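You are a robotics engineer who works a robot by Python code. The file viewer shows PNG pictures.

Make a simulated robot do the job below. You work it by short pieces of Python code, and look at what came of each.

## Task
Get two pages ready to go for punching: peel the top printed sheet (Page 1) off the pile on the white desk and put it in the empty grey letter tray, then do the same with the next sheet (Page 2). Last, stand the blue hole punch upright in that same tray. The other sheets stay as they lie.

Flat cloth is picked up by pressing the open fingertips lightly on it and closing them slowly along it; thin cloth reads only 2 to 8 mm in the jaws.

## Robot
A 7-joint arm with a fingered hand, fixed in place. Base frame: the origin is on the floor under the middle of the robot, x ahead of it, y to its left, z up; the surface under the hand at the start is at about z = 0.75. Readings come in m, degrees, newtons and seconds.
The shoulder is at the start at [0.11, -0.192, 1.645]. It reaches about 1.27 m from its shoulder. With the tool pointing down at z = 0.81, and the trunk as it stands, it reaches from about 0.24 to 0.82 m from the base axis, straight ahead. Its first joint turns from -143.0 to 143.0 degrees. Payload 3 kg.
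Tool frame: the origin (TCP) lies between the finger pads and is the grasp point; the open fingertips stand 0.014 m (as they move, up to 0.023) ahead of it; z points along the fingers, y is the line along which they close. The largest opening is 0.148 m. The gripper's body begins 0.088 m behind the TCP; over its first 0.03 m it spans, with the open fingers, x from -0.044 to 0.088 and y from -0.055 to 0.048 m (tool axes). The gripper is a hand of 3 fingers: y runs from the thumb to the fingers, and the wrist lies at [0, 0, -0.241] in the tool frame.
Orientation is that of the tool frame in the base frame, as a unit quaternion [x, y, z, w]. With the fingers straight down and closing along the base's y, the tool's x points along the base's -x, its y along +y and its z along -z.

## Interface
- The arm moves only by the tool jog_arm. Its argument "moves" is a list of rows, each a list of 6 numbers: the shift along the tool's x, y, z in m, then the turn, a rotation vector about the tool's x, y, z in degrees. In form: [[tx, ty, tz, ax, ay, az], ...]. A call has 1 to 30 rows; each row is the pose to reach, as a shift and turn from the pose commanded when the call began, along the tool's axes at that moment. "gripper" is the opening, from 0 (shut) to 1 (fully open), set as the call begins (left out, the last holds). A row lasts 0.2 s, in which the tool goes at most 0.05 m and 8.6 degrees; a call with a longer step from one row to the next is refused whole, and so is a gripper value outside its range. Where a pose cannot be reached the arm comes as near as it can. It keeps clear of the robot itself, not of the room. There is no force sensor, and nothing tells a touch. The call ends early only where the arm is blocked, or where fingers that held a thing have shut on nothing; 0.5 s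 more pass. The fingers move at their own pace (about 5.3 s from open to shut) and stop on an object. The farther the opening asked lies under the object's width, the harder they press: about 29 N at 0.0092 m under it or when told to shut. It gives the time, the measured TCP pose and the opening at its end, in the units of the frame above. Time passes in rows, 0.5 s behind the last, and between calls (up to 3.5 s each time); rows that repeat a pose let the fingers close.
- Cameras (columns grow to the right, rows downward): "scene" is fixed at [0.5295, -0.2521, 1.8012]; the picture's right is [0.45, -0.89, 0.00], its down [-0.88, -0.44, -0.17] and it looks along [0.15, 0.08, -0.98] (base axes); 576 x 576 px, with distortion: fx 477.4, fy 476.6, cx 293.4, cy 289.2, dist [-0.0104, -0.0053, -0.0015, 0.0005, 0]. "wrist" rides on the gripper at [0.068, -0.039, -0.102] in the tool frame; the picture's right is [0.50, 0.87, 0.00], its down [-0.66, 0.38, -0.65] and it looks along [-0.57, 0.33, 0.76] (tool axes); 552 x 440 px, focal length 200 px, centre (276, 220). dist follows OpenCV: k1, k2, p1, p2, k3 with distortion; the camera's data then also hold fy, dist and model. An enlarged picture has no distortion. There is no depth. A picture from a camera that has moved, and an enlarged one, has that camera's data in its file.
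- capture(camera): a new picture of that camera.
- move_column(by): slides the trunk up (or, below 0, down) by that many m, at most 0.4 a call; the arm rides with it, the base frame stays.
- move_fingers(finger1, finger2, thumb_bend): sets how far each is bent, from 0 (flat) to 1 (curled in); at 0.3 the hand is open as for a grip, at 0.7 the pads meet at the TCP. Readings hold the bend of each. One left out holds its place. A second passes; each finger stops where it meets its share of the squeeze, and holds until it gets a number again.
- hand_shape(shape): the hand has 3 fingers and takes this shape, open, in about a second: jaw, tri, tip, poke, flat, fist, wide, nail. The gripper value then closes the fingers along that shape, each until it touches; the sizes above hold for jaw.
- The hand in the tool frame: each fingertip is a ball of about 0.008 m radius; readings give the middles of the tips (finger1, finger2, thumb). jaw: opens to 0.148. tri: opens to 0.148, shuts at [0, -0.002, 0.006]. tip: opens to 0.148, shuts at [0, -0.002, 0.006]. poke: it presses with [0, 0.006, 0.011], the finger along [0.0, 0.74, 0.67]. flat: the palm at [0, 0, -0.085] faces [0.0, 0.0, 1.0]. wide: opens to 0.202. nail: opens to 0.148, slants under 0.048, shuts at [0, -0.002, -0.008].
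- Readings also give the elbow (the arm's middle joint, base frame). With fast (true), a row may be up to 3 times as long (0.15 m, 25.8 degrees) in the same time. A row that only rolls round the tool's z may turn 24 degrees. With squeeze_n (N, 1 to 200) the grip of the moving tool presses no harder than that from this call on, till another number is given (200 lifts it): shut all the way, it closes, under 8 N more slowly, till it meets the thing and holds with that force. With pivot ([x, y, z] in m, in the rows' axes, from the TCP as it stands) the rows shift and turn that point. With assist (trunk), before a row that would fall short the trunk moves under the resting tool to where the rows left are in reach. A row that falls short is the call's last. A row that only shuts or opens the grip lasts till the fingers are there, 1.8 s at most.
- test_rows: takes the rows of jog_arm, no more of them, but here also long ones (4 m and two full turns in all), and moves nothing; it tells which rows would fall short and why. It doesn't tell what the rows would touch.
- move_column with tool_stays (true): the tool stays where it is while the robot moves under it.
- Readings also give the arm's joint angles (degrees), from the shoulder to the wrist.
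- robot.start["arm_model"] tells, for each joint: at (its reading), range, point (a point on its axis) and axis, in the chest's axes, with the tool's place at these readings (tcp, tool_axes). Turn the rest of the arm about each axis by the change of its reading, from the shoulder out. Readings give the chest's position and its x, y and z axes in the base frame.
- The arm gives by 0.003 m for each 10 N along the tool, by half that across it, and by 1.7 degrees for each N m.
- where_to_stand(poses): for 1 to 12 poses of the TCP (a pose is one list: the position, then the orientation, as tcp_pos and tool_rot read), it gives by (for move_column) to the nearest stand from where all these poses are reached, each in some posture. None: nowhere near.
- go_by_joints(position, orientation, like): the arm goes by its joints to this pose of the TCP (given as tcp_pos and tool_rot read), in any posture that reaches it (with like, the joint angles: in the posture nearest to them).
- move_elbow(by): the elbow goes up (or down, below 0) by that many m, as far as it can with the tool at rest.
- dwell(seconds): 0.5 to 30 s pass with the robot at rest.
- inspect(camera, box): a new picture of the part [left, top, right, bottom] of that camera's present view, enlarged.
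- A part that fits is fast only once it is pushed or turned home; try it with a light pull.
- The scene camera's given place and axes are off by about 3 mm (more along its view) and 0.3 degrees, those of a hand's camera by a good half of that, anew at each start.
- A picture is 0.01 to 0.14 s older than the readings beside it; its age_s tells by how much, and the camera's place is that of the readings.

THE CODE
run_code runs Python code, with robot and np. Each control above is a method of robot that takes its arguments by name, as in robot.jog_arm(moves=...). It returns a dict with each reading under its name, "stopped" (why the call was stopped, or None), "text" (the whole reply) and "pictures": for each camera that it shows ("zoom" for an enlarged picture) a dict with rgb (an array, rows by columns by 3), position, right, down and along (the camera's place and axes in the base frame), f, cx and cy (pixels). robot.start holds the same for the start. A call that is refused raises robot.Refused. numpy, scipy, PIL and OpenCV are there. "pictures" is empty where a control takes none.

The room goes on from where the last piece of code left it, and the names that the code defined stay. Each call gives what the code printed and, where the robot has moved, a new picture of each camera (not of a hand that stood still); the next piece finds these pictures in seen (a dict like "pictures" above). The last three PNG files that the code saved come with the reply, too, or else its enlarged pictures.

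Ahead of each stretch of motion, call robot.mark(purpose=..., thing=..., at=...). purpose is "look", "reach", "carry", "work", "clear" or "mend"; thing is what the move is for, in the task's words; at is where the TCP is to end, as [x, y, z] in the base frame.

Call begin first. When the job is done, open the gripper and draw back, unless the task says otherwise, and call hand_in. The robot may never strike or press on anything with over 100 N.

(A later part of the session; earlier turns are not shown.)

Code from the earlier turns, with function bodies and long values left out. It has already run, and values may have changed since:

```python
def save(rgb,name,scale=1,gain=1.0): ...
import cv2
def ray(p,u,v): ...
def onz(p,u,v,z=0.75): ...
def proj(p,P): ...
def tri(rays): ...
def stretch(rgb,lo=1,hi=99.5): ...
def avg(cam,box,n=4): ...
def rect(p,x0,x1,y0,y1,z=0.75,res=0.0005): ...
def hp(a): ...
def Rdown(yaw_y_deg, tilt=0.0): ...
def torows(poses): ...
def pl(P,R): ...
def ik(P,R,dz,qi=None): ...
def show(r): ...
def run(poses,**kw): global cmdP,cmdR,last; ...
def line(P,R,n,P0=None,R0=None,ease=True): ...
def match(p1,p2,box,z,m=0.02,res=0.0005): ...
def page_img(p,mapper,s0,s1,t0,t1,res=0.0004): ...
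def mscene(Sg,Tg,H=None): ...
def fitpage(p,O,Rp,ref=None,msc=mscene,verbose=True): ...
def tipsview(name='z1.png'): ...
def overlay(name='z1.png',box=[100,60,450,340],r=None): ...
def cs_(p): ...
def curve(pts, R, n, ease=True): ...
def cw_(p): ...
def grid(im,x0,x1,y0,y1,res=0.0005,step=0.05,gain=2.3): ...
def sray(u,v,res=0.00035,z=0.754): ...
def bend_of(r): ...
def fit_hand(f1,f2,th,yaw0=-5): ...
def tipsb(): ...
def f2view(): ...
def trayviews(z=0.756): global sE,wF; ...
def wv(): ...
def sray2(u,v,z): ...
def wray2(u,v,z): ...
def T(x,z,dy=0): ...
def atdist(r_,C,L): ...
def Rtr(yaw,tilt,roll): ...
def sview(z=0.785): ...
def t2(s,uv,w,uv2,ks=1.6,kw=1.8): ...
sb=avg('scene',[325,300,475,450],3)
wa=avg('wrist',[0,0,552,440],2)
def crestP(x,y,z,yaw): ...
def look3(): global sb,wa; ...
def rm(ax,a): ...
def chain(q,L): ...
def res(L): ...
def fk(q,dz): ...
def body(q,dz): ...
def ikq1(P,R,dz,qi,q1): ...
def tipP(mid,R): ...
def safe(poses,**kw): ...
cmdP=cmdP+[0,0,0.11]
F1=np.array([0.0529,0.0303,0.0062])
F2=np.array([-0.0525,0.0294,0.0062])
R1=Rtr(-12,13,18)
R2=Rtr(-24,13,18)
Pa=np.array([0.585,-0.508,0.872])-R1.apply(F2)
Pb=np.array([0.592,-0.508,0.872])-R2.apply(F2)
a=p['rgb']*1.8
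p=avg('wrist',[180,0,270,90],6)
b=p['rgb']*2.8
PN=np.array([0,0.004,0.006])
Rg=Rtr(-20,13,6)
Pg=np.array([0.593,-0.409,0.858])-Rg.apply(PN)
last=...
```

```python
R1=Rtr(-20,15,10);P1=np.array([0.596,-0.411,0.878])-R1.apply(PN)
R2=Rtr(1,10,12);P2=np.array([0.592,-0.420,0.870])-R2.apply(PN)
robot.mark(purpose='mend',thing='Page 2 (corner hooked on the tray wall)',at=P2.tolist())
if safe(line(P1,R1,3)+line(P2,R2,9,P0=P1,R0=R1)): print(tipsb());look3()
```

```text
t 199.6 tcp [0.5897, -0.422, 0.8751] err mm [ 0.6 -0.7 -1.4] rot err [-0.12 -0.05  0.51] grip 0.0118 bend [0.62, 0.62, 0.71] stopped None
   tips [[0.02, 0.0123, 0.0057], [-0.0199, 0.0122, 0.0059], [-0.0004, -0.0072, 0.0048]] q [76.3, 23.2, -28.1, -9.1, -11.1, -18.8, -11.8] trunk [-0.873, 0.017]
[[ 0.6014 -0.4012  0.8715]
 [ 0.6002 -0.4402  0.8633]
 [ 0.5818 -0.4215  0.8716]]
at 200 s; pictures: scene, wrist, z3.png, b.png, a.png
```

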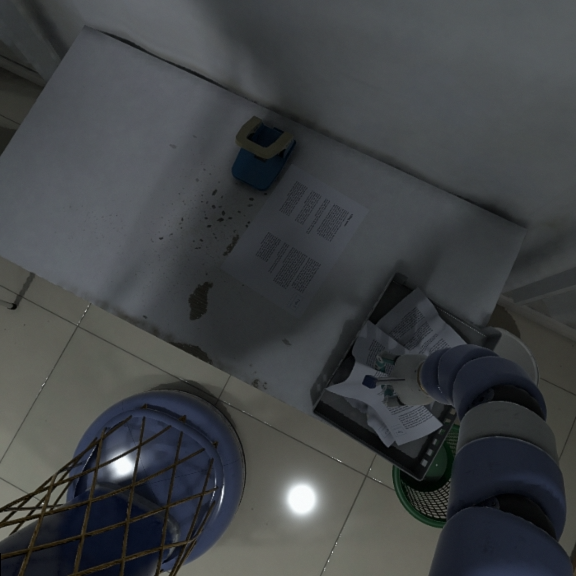

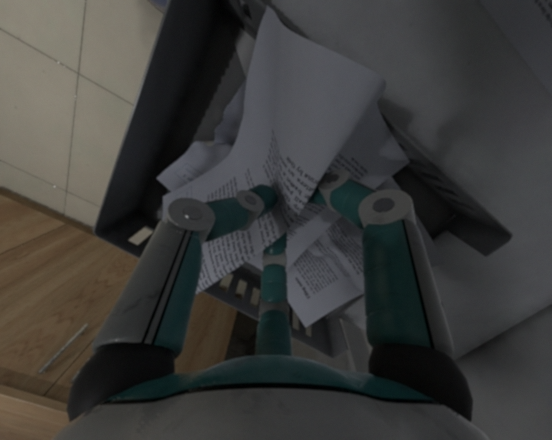

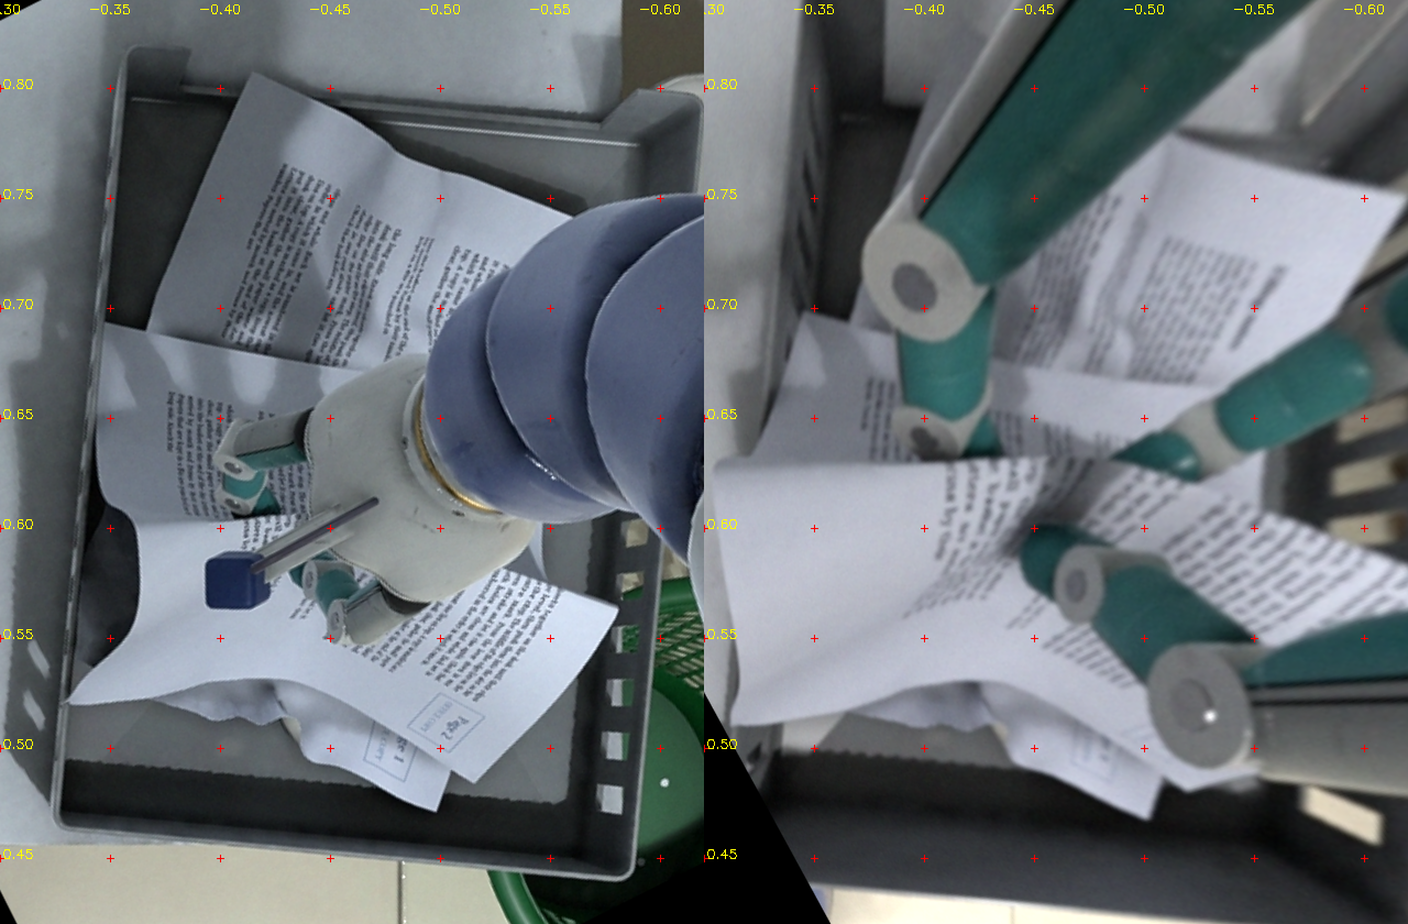

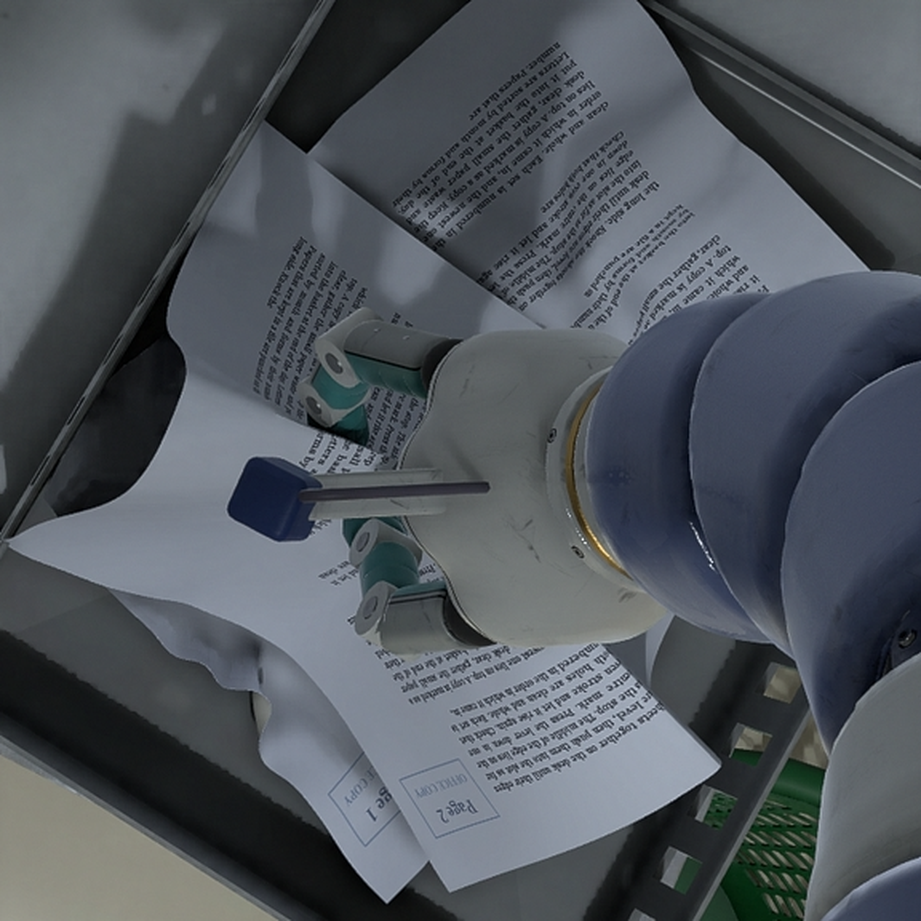

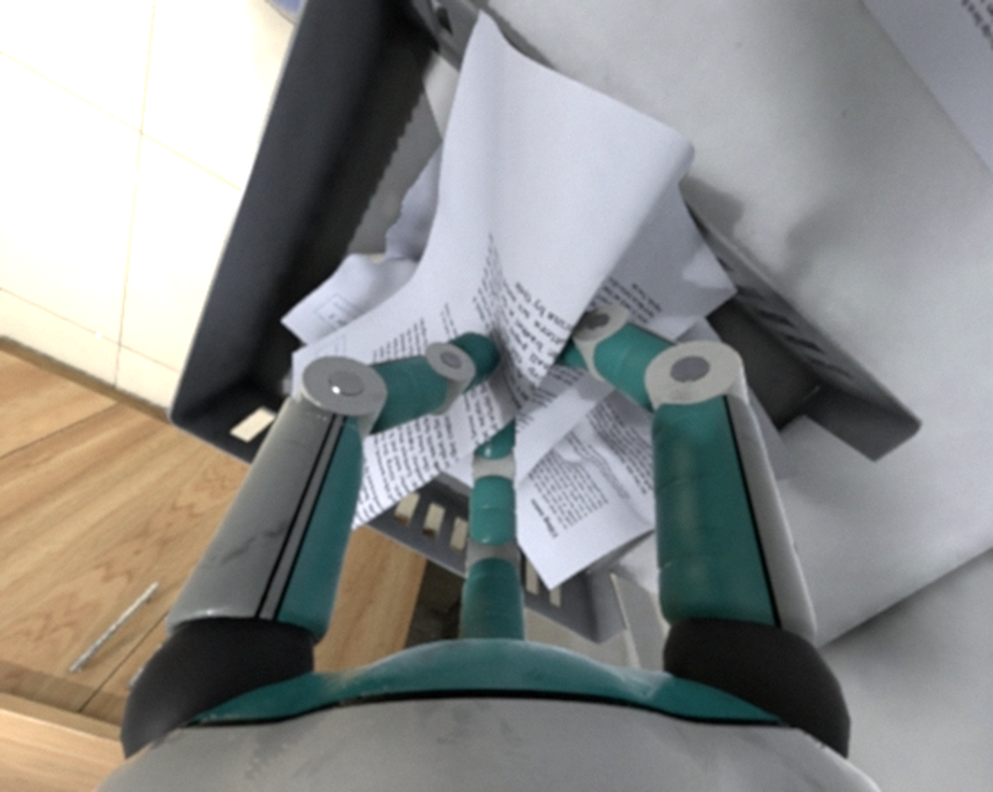

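```python
ps=avg('scene',[305,370,353,418],8);a=ps['rgb']*1.8
pw=avg('wrist',[225,0,315,72],8);b=pw['rgb']*2.8
save(a,'a.png',1.4);save(b,'b.png',1.6)
```

```text
at 200 s; pictures: a.png, b.png
```

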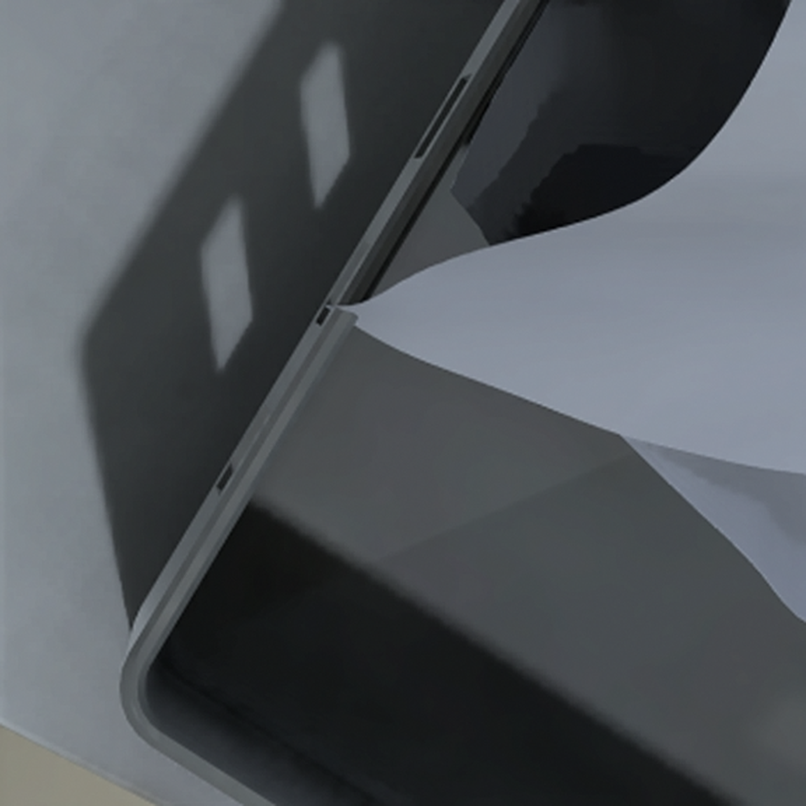

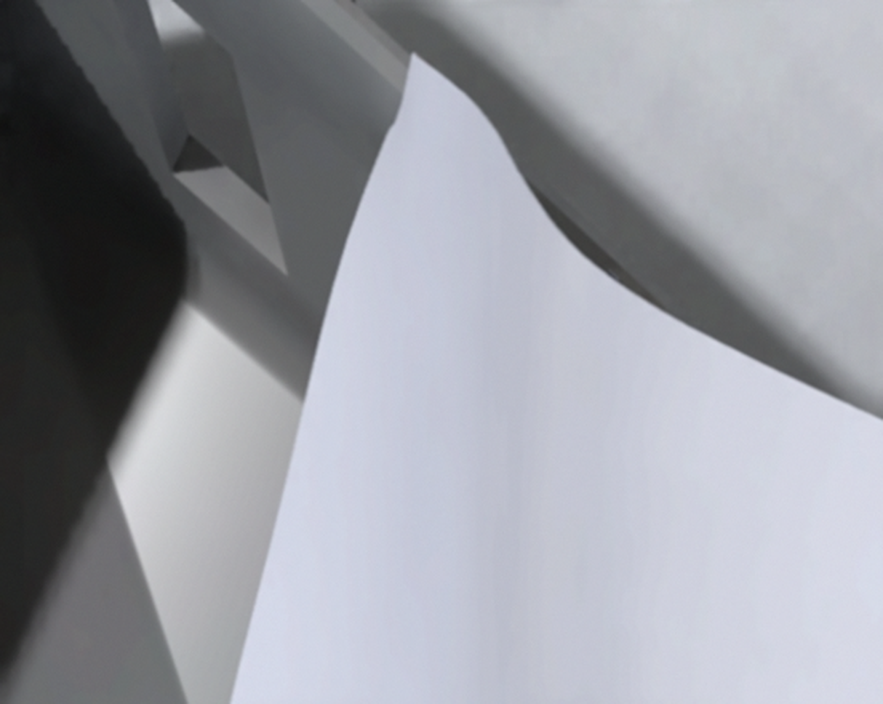

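```python
R1=Rtr(-12,20,16);P1=np.array([0.592,-0.400,0.903])-R1.apply(PN)
robot.mark(purpose='mend',thing='Page 2 (corner hooked on the tray wall)',at=P1.tolist())
if safe(curve([cmdP+[0,0.018,0.008],P1],R1,7)): 
    print(tipsb());look3()
```

```text
t 201.3 tcp [0.5899, -0.4034, 0.908] err mm [-0.  -2.2 -1.8] rot err [-0.22 -0.29  0.25] grip 0.0116 bend [0.62, 0.62, 0.71] stopped None
   tips [[0.02, 0.0123, 0.0057], [-0.0199, 0.0122, 0.0059], [0.0001, -0.0064, 0.0051]] q [76.6, 21.6, -27.3, -5.6, -7.8, -24.9, -2.1] trunk [-0.873, 0.017]
[[ 0.6056 -0.3855  0.9037]
 [ 0.5937 -0.4222  0.8935]
 [ 0.5827 -0.4003  0.9056]]
at 202 s; pictures: scene, wrist, z3.png, b.png, a.png
```

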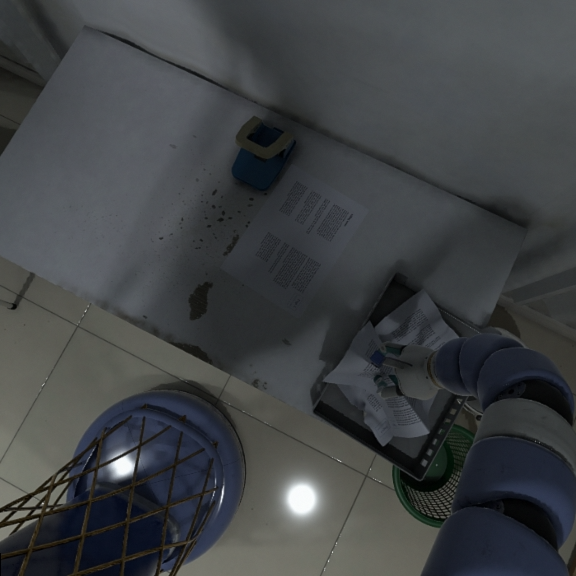

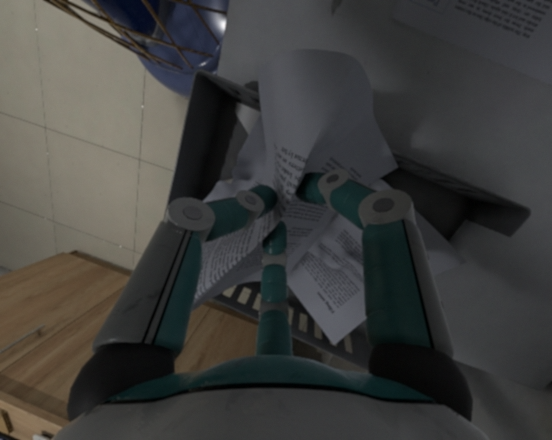

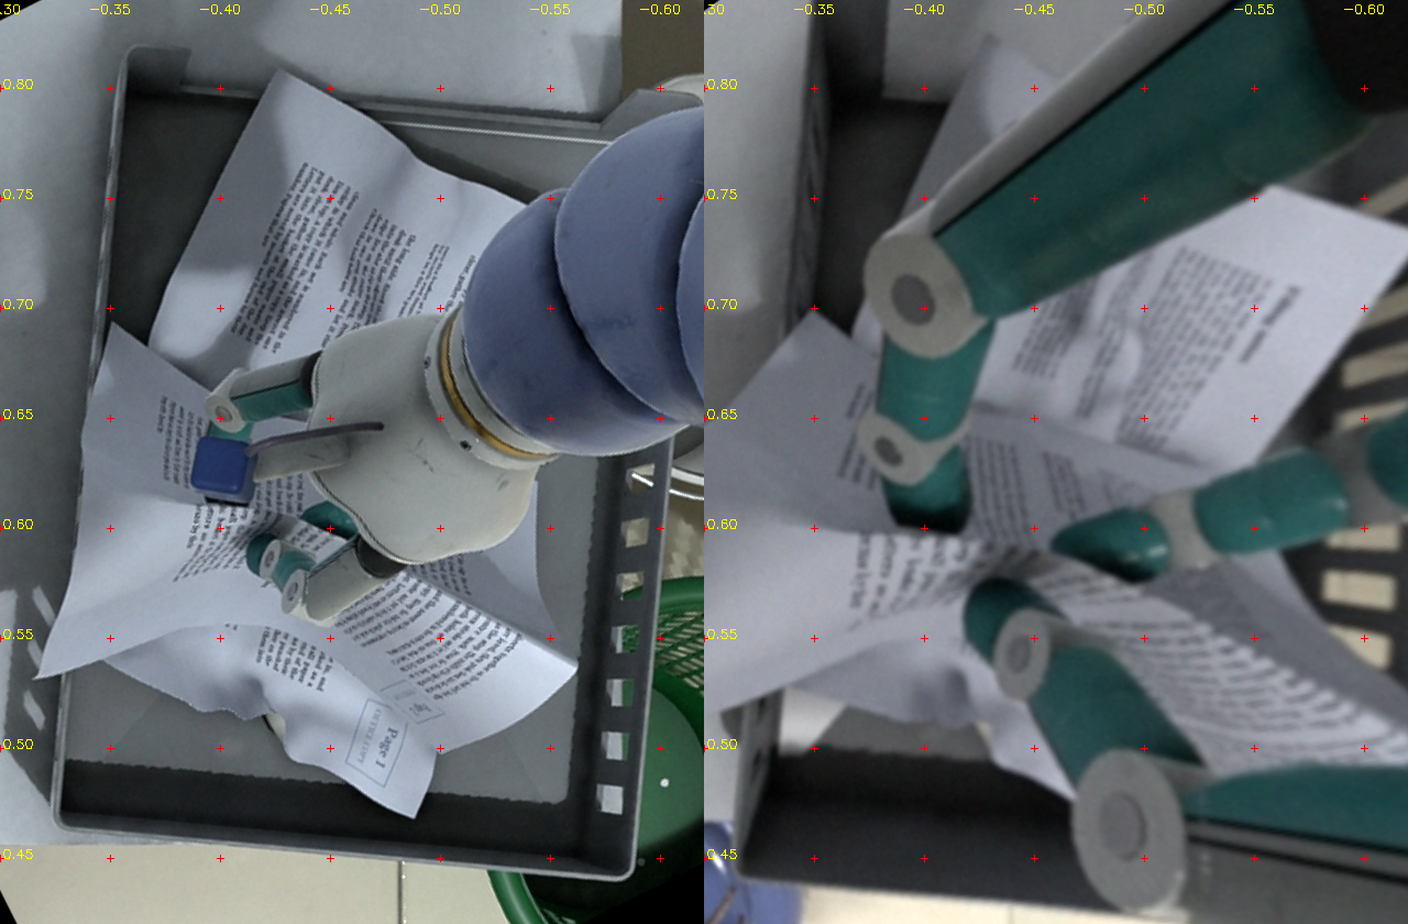

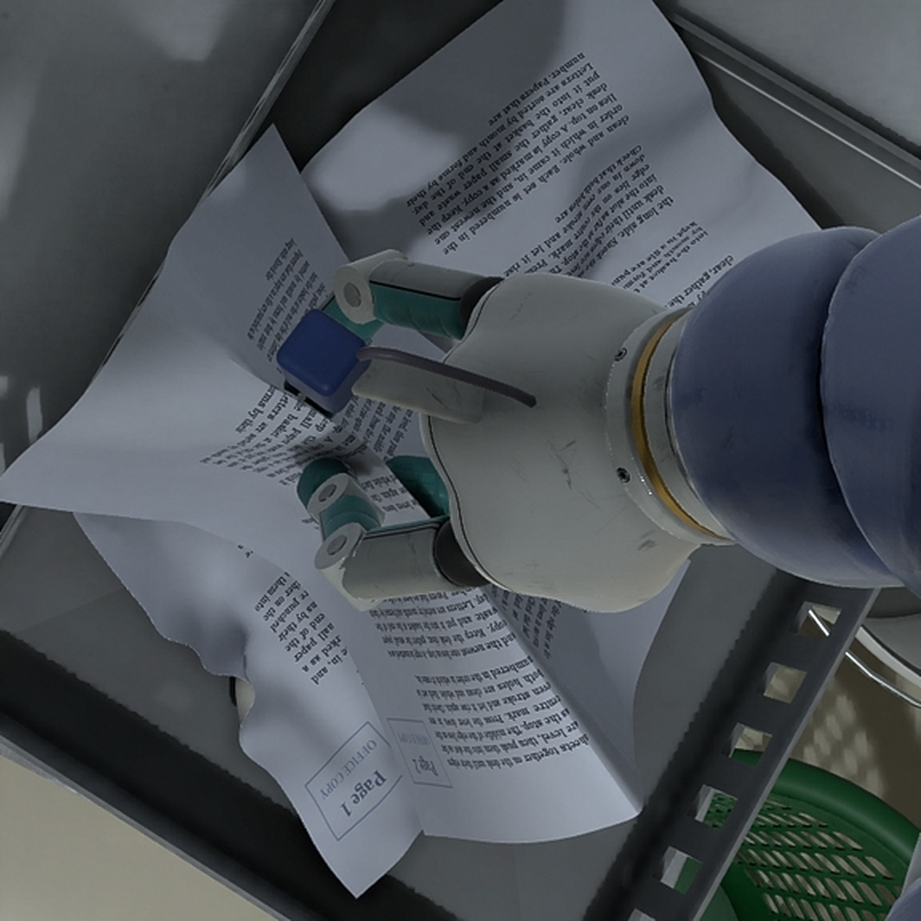

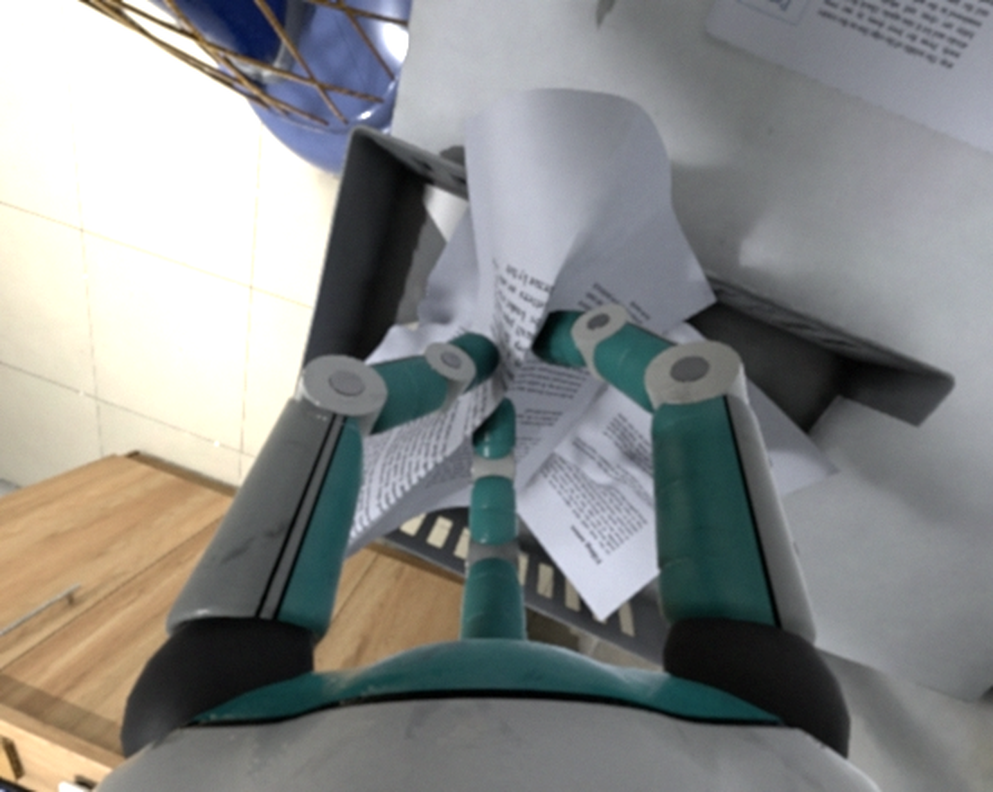

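```python
ps=avg('scene',[300,340,390,430],6);a=ps['rgb']*1.8
pw=avg('wrist',[200,30,320,126],8);b=pw['rgb']*2.8
save(a,'a.png',1.4);save(b,'b.png',1.6)
for uv in [(480,105),(467,125),(465,150),(468,190)]: print(uv,t2(sb,(-12,497),wa,uv))
print('R end',t2(sb,(642,812),wa,(330,575)))
print('FL',t2(sb,(275,123),wa,(717,301)))
print('P1 FL',onz(cw_(wa),836/1.8,471/1.8,0.79))
```

```text
(480, 105) (array([ 0.536, -0.31 ,  0.836]), array([0.0069, 0.0069]))
(467, 125) (array([ 0.533, -0.313,  0.826]), array([0.0023, 0.0023]))
(465, 150) (array([ 0.531, -0.317,  0.807]), array([0.0011, 0.0011]))
(468, 190) (array([ 0.528, -0.324,  0.765]), array([0.0067, 0.0067]))
R end (array([ 0.539, -0.526,  0.901]), array([0.0041, 0.0041]))
FL (array([ 0.691, -0.35 ,  0.793]), array([0.0008, 0.0008]))
P1 FL [ 0.807  -0.4249  0.79  ]
at 202 s; pictures: a.png, b.png
```

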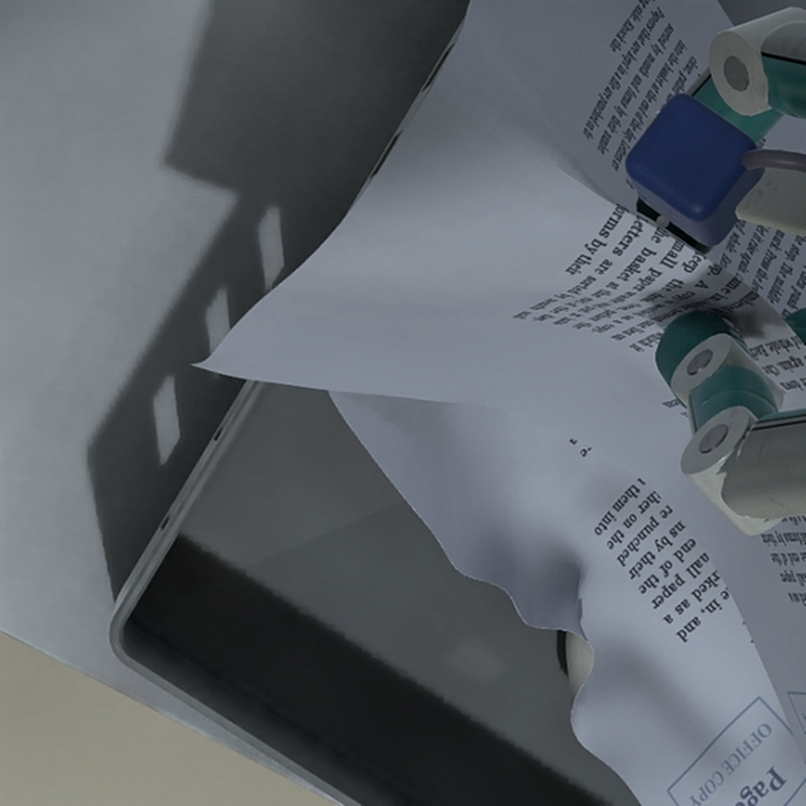

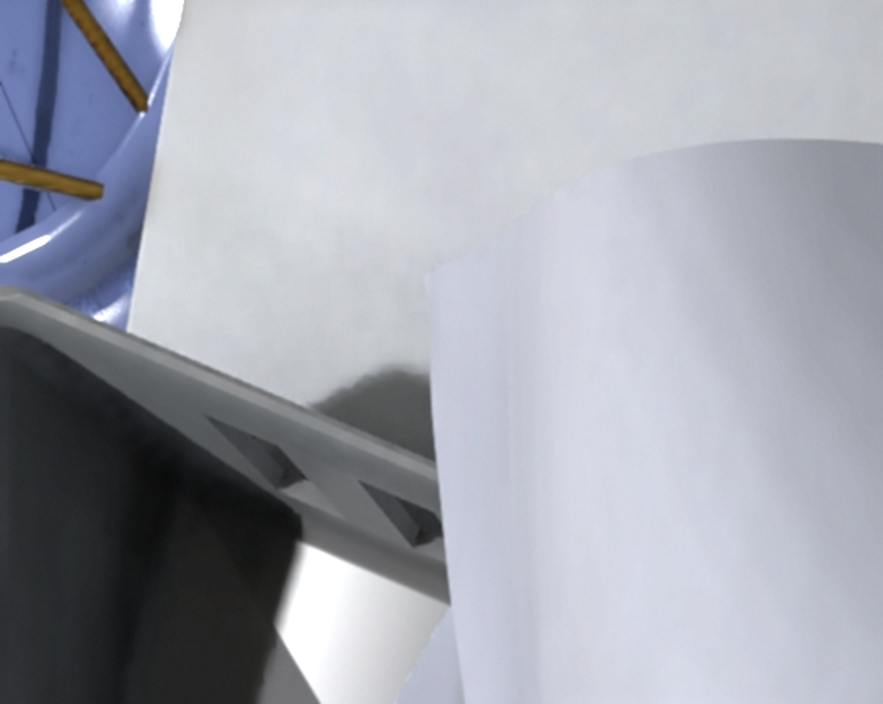

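```python
R1=Rtr(-5,20,16);P1=np.array([0.587,-0.430,0.904])-R1.apply(PN)
R2=Rtr(2,14,12);P2=np.array([0.577,-0.436,0.885])-R2.apply(PN)
robot.mark(purpose='mend',thing='Page 2 (corner hooked on the tray wall)',at=P2.tolist())
if safe(line(P1,R1,6)+line(P2,R2,5,P0=P1,R0=R1)): 
    print(tipsb());look3()
```

```text
t 204.4 tcp [0.5735, -0.4384, 0.8911] err mm [-1.1 -1.1 -0.6] rot err [0.03 0.01 0.52] grip 0.0115 bend [0.62, 0.62, 0.71] stopped None
   tips [[0.02, 0.0123, 0.0057], [-0.0199, 0.0122, 0.0059], [0.0001, -0.0064, 0.0051]] q [76.0, 23.6, -27.9, -8.6, -10.9, -20.9, -12.8] trunk [-0.873, 0.017]
[[ 0.5845 -0.4174  0.8867]
 [ 0.5834 -0.4564  0.8785]
 [ 0.5661 -0.4374  0.8878]]
at 205 s; pictures: scene, wrist, z3.png, b.png, a.png
```

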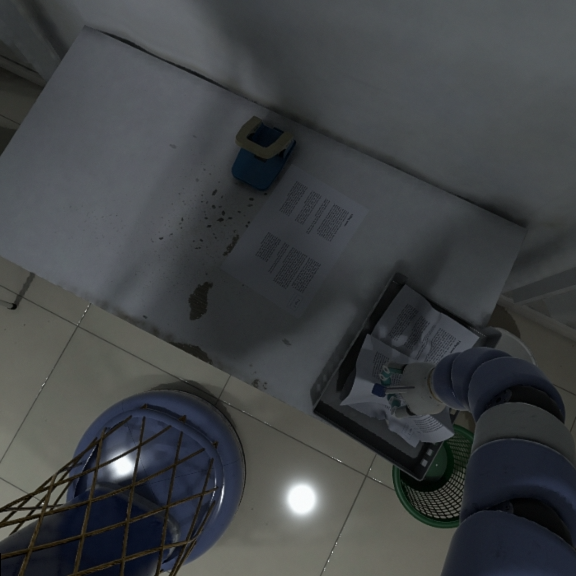

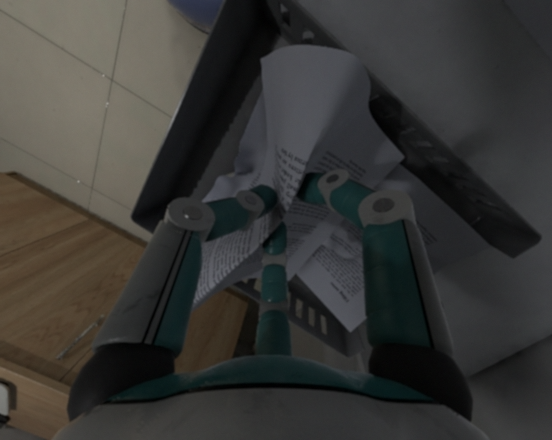

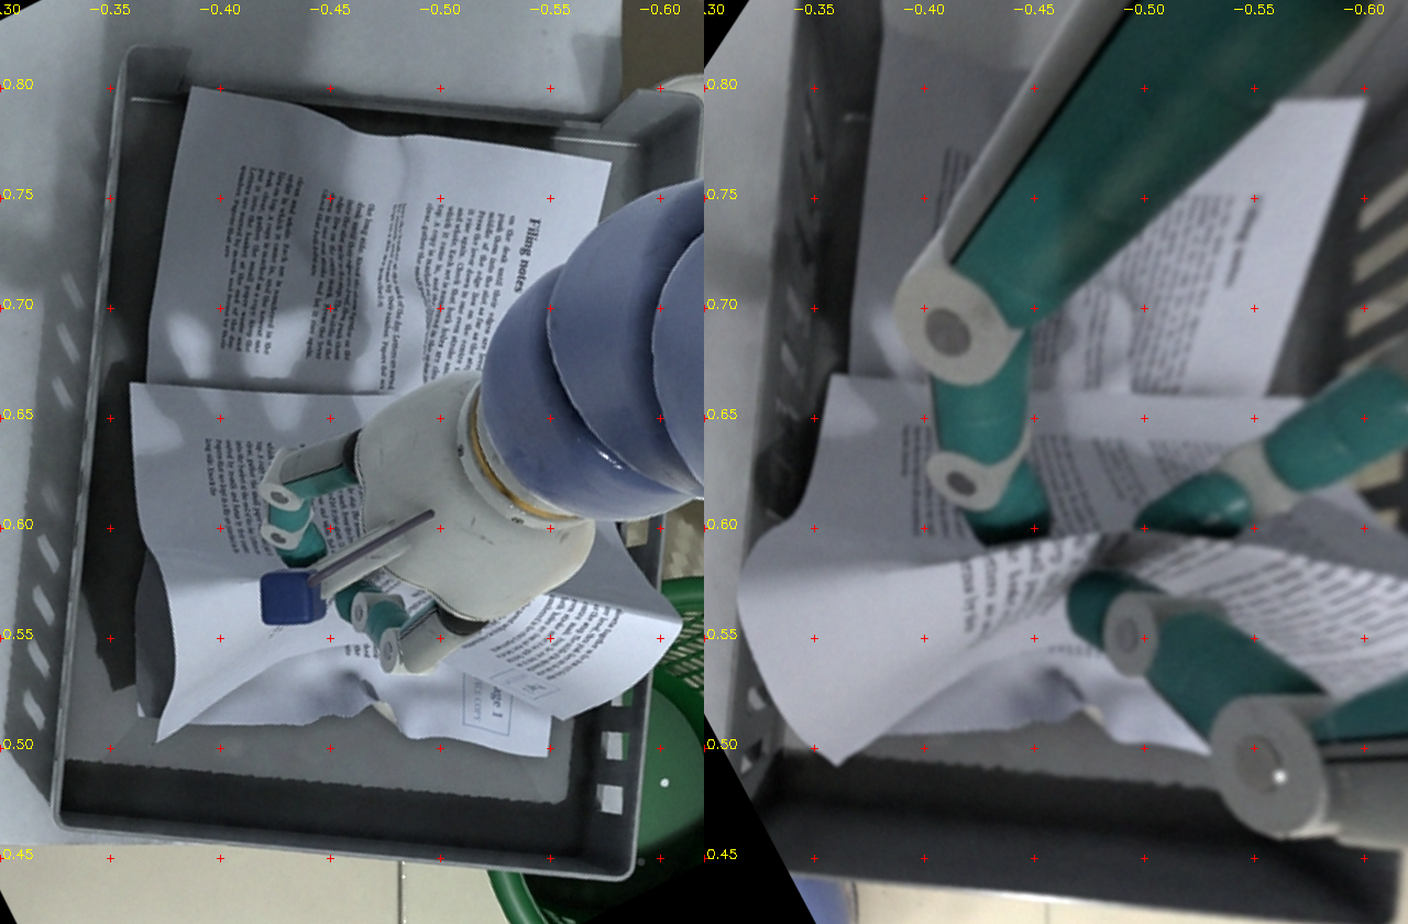

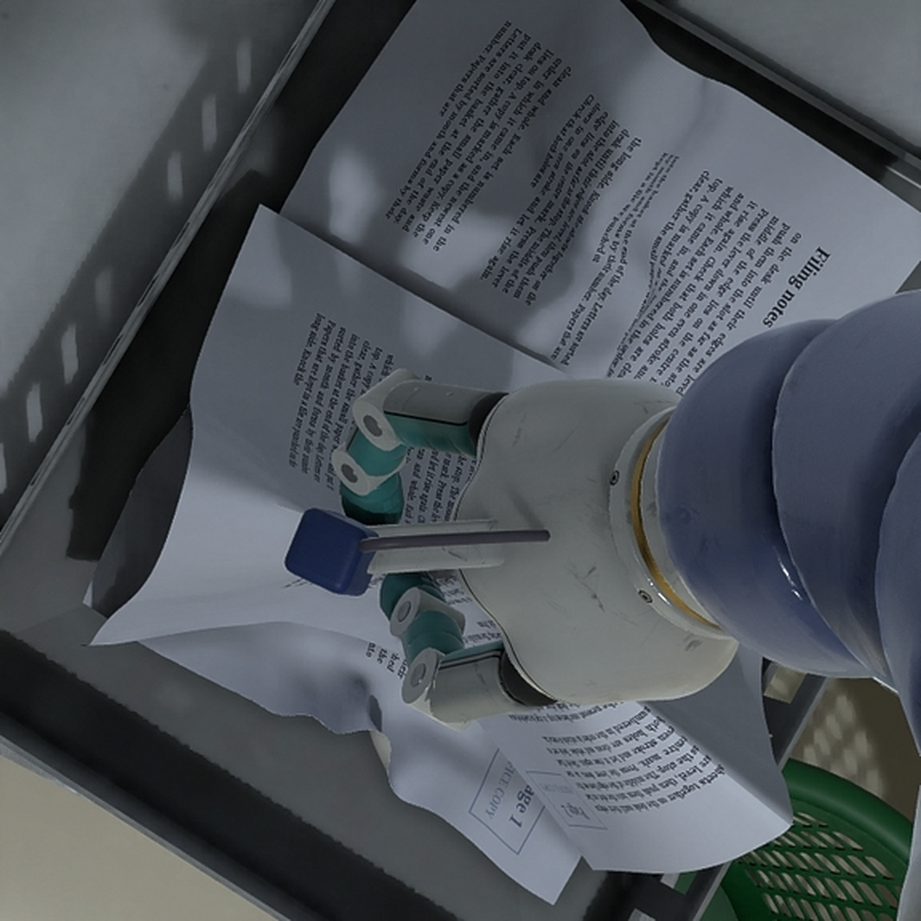

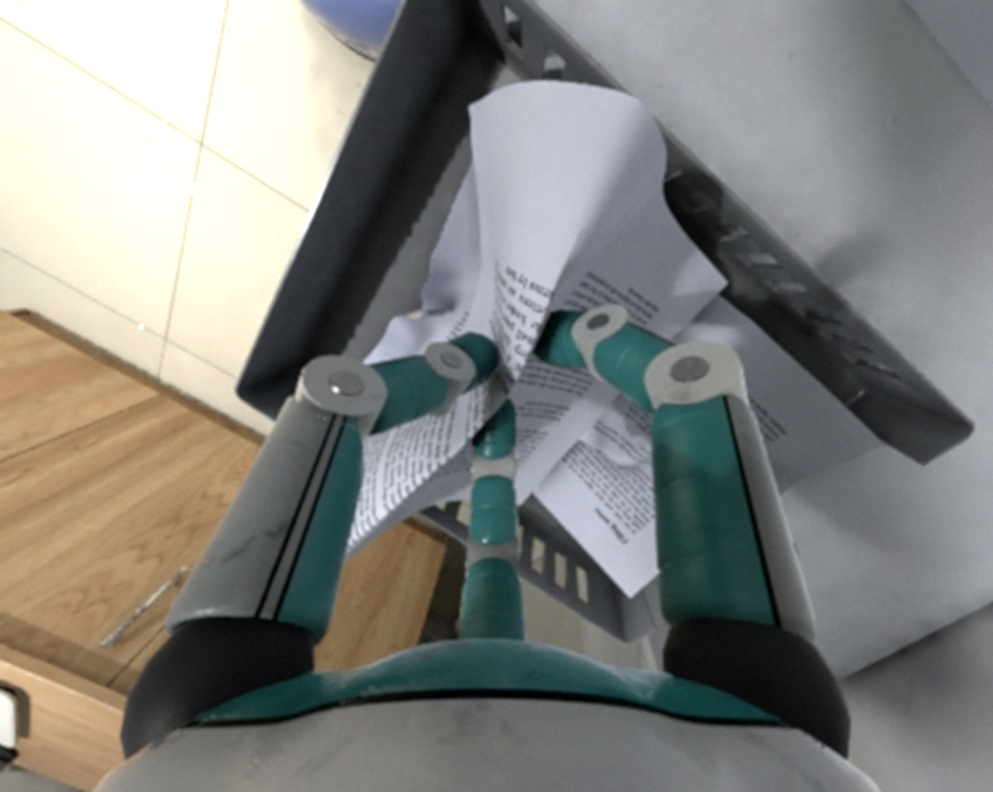

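```python
robot.mark(purpose='work',thing='Page 2 (press the fold flat in the tray)',at=cmdP.tolist())
last=robot.move_fingers(finger1=0.54,finger2=0.54,thumb_bend=0.60);show(last)
print(tipsb());look3()
```

```text
t 205.8 tcp [0.5736, -0.4386, 0.8912] err mm [-1.  -1.3 -0.5] rot err [0.03 0.01 0.52] grip 0.0404 bend [0.54, 0.54, 0.6] stopped None
   tips [[0.0316, 0.0187, 0.0058], [-0.0325, 0.0194, 0.006], [-0.0006, -0.0255, 0.0064]] q [76.0, 23.6, -27.9, -8.6, -10.9, -20.8, -12.8] trunk [-0.873, 0.017]
[[ 0.5911 -0.406   0.8874]
 [ 0.5901 -0.4688  0.8743]
 [ 0.5473 -0.4385  0.8912]]
at 207 s; pictures: scene, wrist, z3.png, b.png, a.png
```

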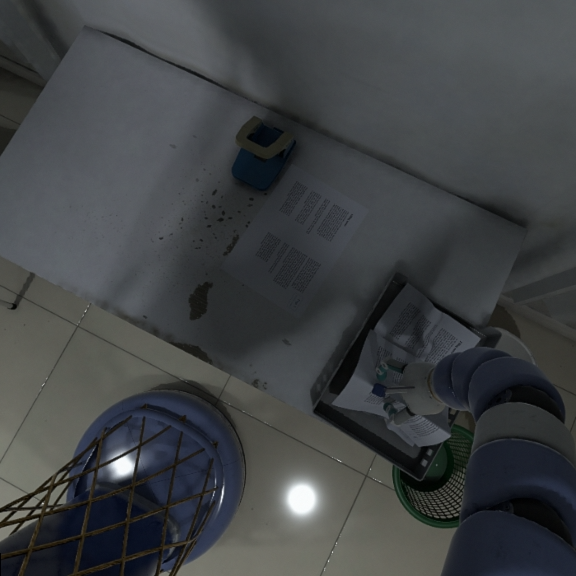

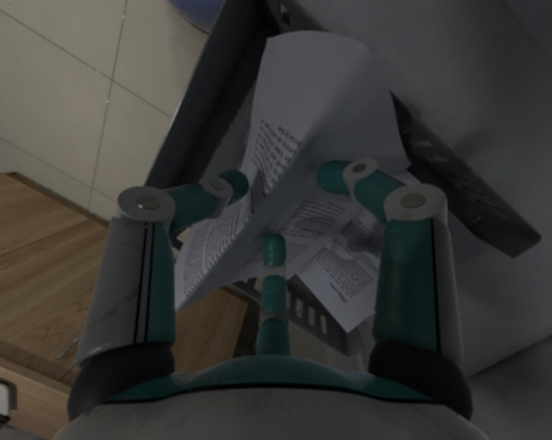

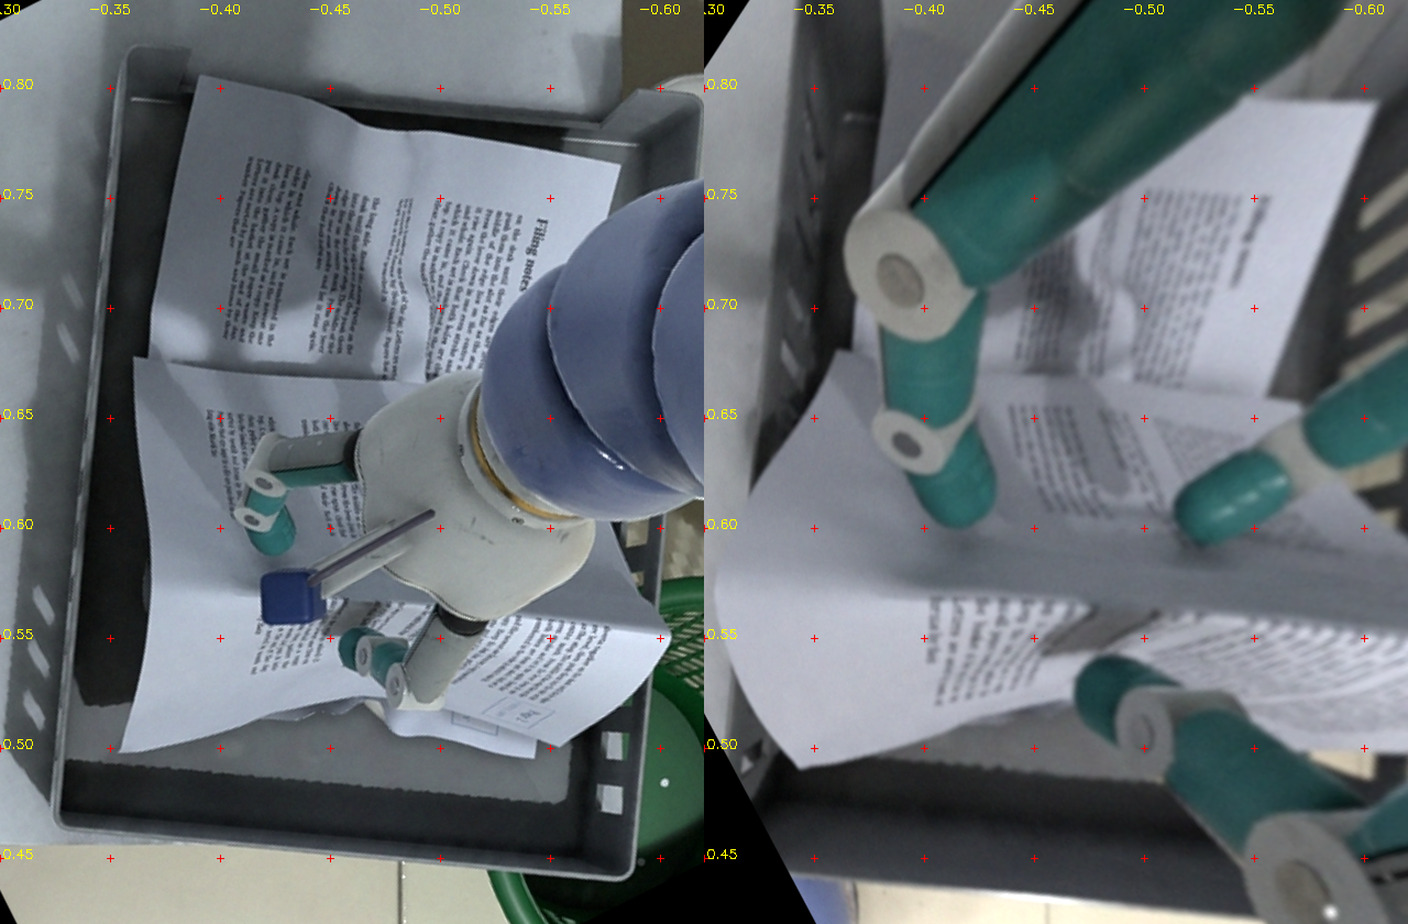

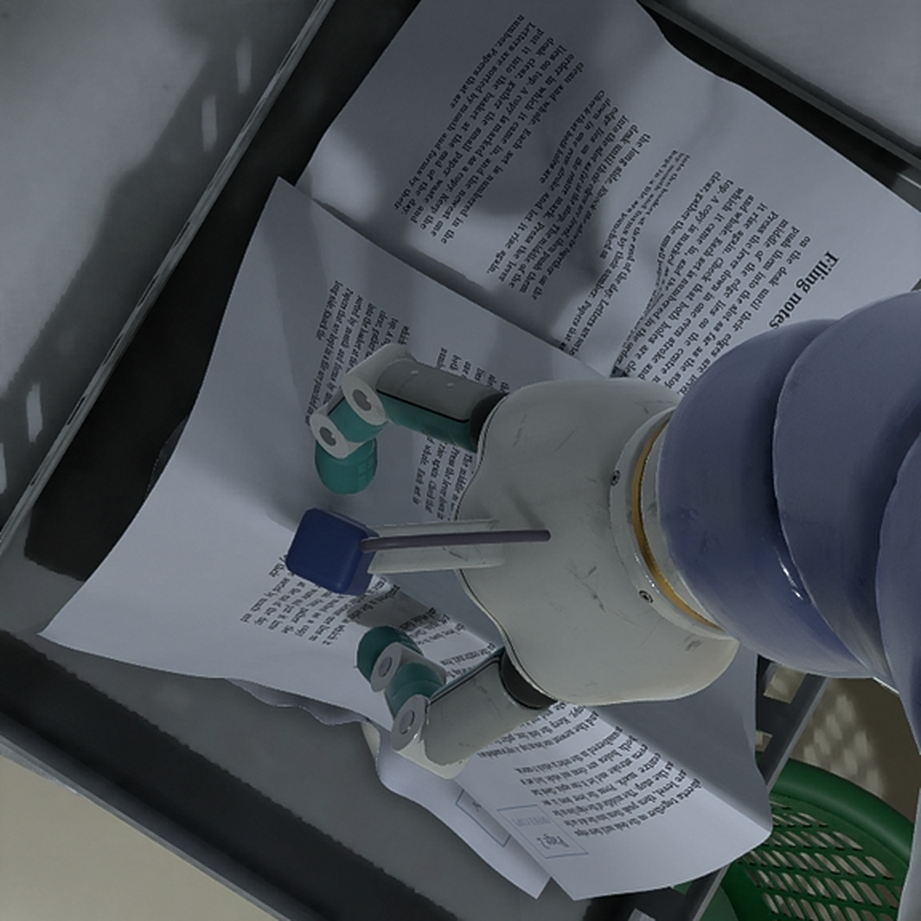

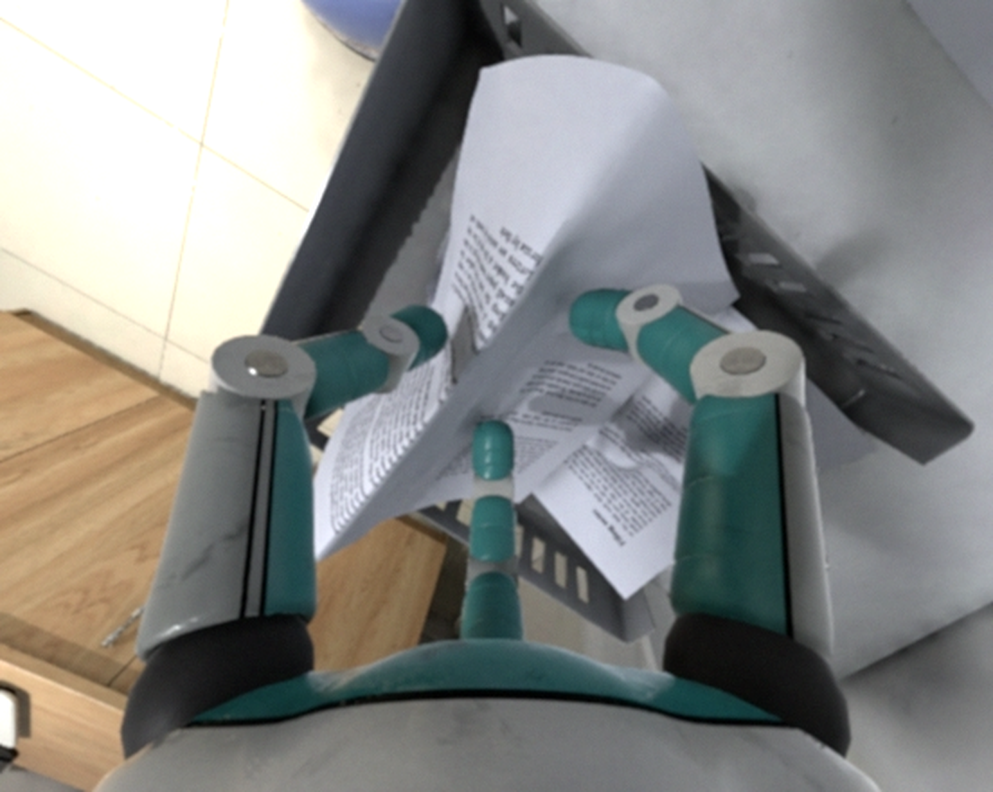

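```python
print('forms',t2(sb,(287,555),wa,(540,258)))
print('R end',t2(sb,(771,828),wa,(312,570)))
print('sheets',t2(sb,(712,778),wa,(340,528)))
print('NL',t2(sb,(38,633),wa,(480,68)))
print('FL',t2(sb,(277,176),wa,(739,297)))
print('P1 FR',tri([ray(cw_(wa),626/1.8,599/1.8),(cs_(sb)['position'],(lambda d:d/np.linalg.norm(d))(np.array([0.766,-0.582,0.77])-cs_(sb)['position']))]))
p=avg('scene',[380,265,510,395],6);save(p['rgb'],'a.png',1.8,1.9)
```

```text
forms (array([ 0.561, -0.401,  0.881]), array([0.0046, 0.0046]))
R end (array([ 0.549, -0.56 ,  0.901]), array([0.0013, 0.0013]))
sheets (array([ 0.553, -0.541,  0.891]), array([0.0011, 0.0011]))
NL (array([ 0.499, -0.35 ,  0.801]), array([0.0004, 0.0004]))
FL (array([ 0.678, -0.361,  0.776]), array([0.0014, 0.0014]))
P1 FR (array([ 0.7564, -0.57  ,  0.8089]), [0.000460605390812063, 0.00046060539081190167])
at 207 s; pictures: a.png
```

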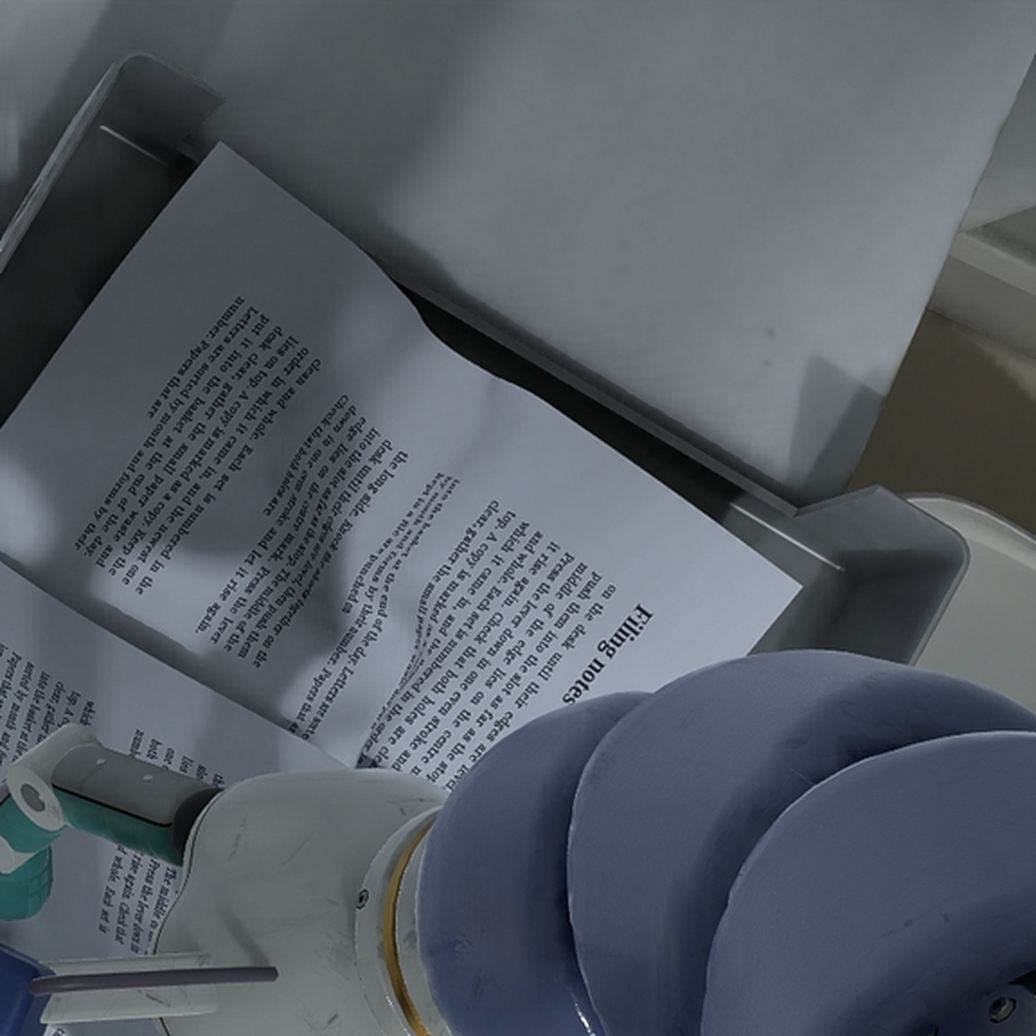

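```python
Rg=Rtr(-4,5,3);Pg=np.array([0.563,-0.470,0.860])-Rg.apply(PN)
robot.mark(purpose='mend',thing='Page 2 (lay it out flat)',at=Pg.tolist())
if safe(curve([cmdP+[-0.008,-0.025,-0.004],Pg],Rg,5)):
    last=robot.move_fingers(finger1=0.625,finger2=0.625,thumb_bend=0.725);show(last)
    print(tipsb());look3()
```

```text
t 208.1 tcp [0.559, -0.4714, 0.8654] err mm [-0.5 -1.3 -0.9] rot err [ 0.21 -0.17  0.18] grip 0.0409 bend [0.54, 0.54, 0.6] stopped None
   tips [[0.0333, 0.0189, 0.0061], [-0.0325, 0.0194, 0.006], [0.0001, -0.0276, 0.0063]] q [77.0, 26.6, -30.0, -14.2, -13.1, -11.5, -1.5] trunk [-0.873, 0.017]
t 209.5 tcp [0.5593, -0.4715, 0.8653] err mm [-0.2 -1.4 -1. ] rot err [ 0.05 -0.17  0.02] grip 0.0112 bend [0.62, 0.62, 0.71] stopped None
   tips [[0.0197, 0.0122, 0.0053], [-0.0197, 0.0119, 0.0058], [0.0001, -0.0049, 0.0043]] q [76.9, 26.6, -30.0, -14.2, -13.2, -11.4, -1.4] trunk [-0.873, 0.017]
[[ 0.5724 -0.4524  0.8599]
 [ 0.5692 -0.4916  0.8575]
 [ 0.5541 -0.4708  0.8615]]
at 210 s; pictures: scene, wrist, z3.png, b.png, a.png
```

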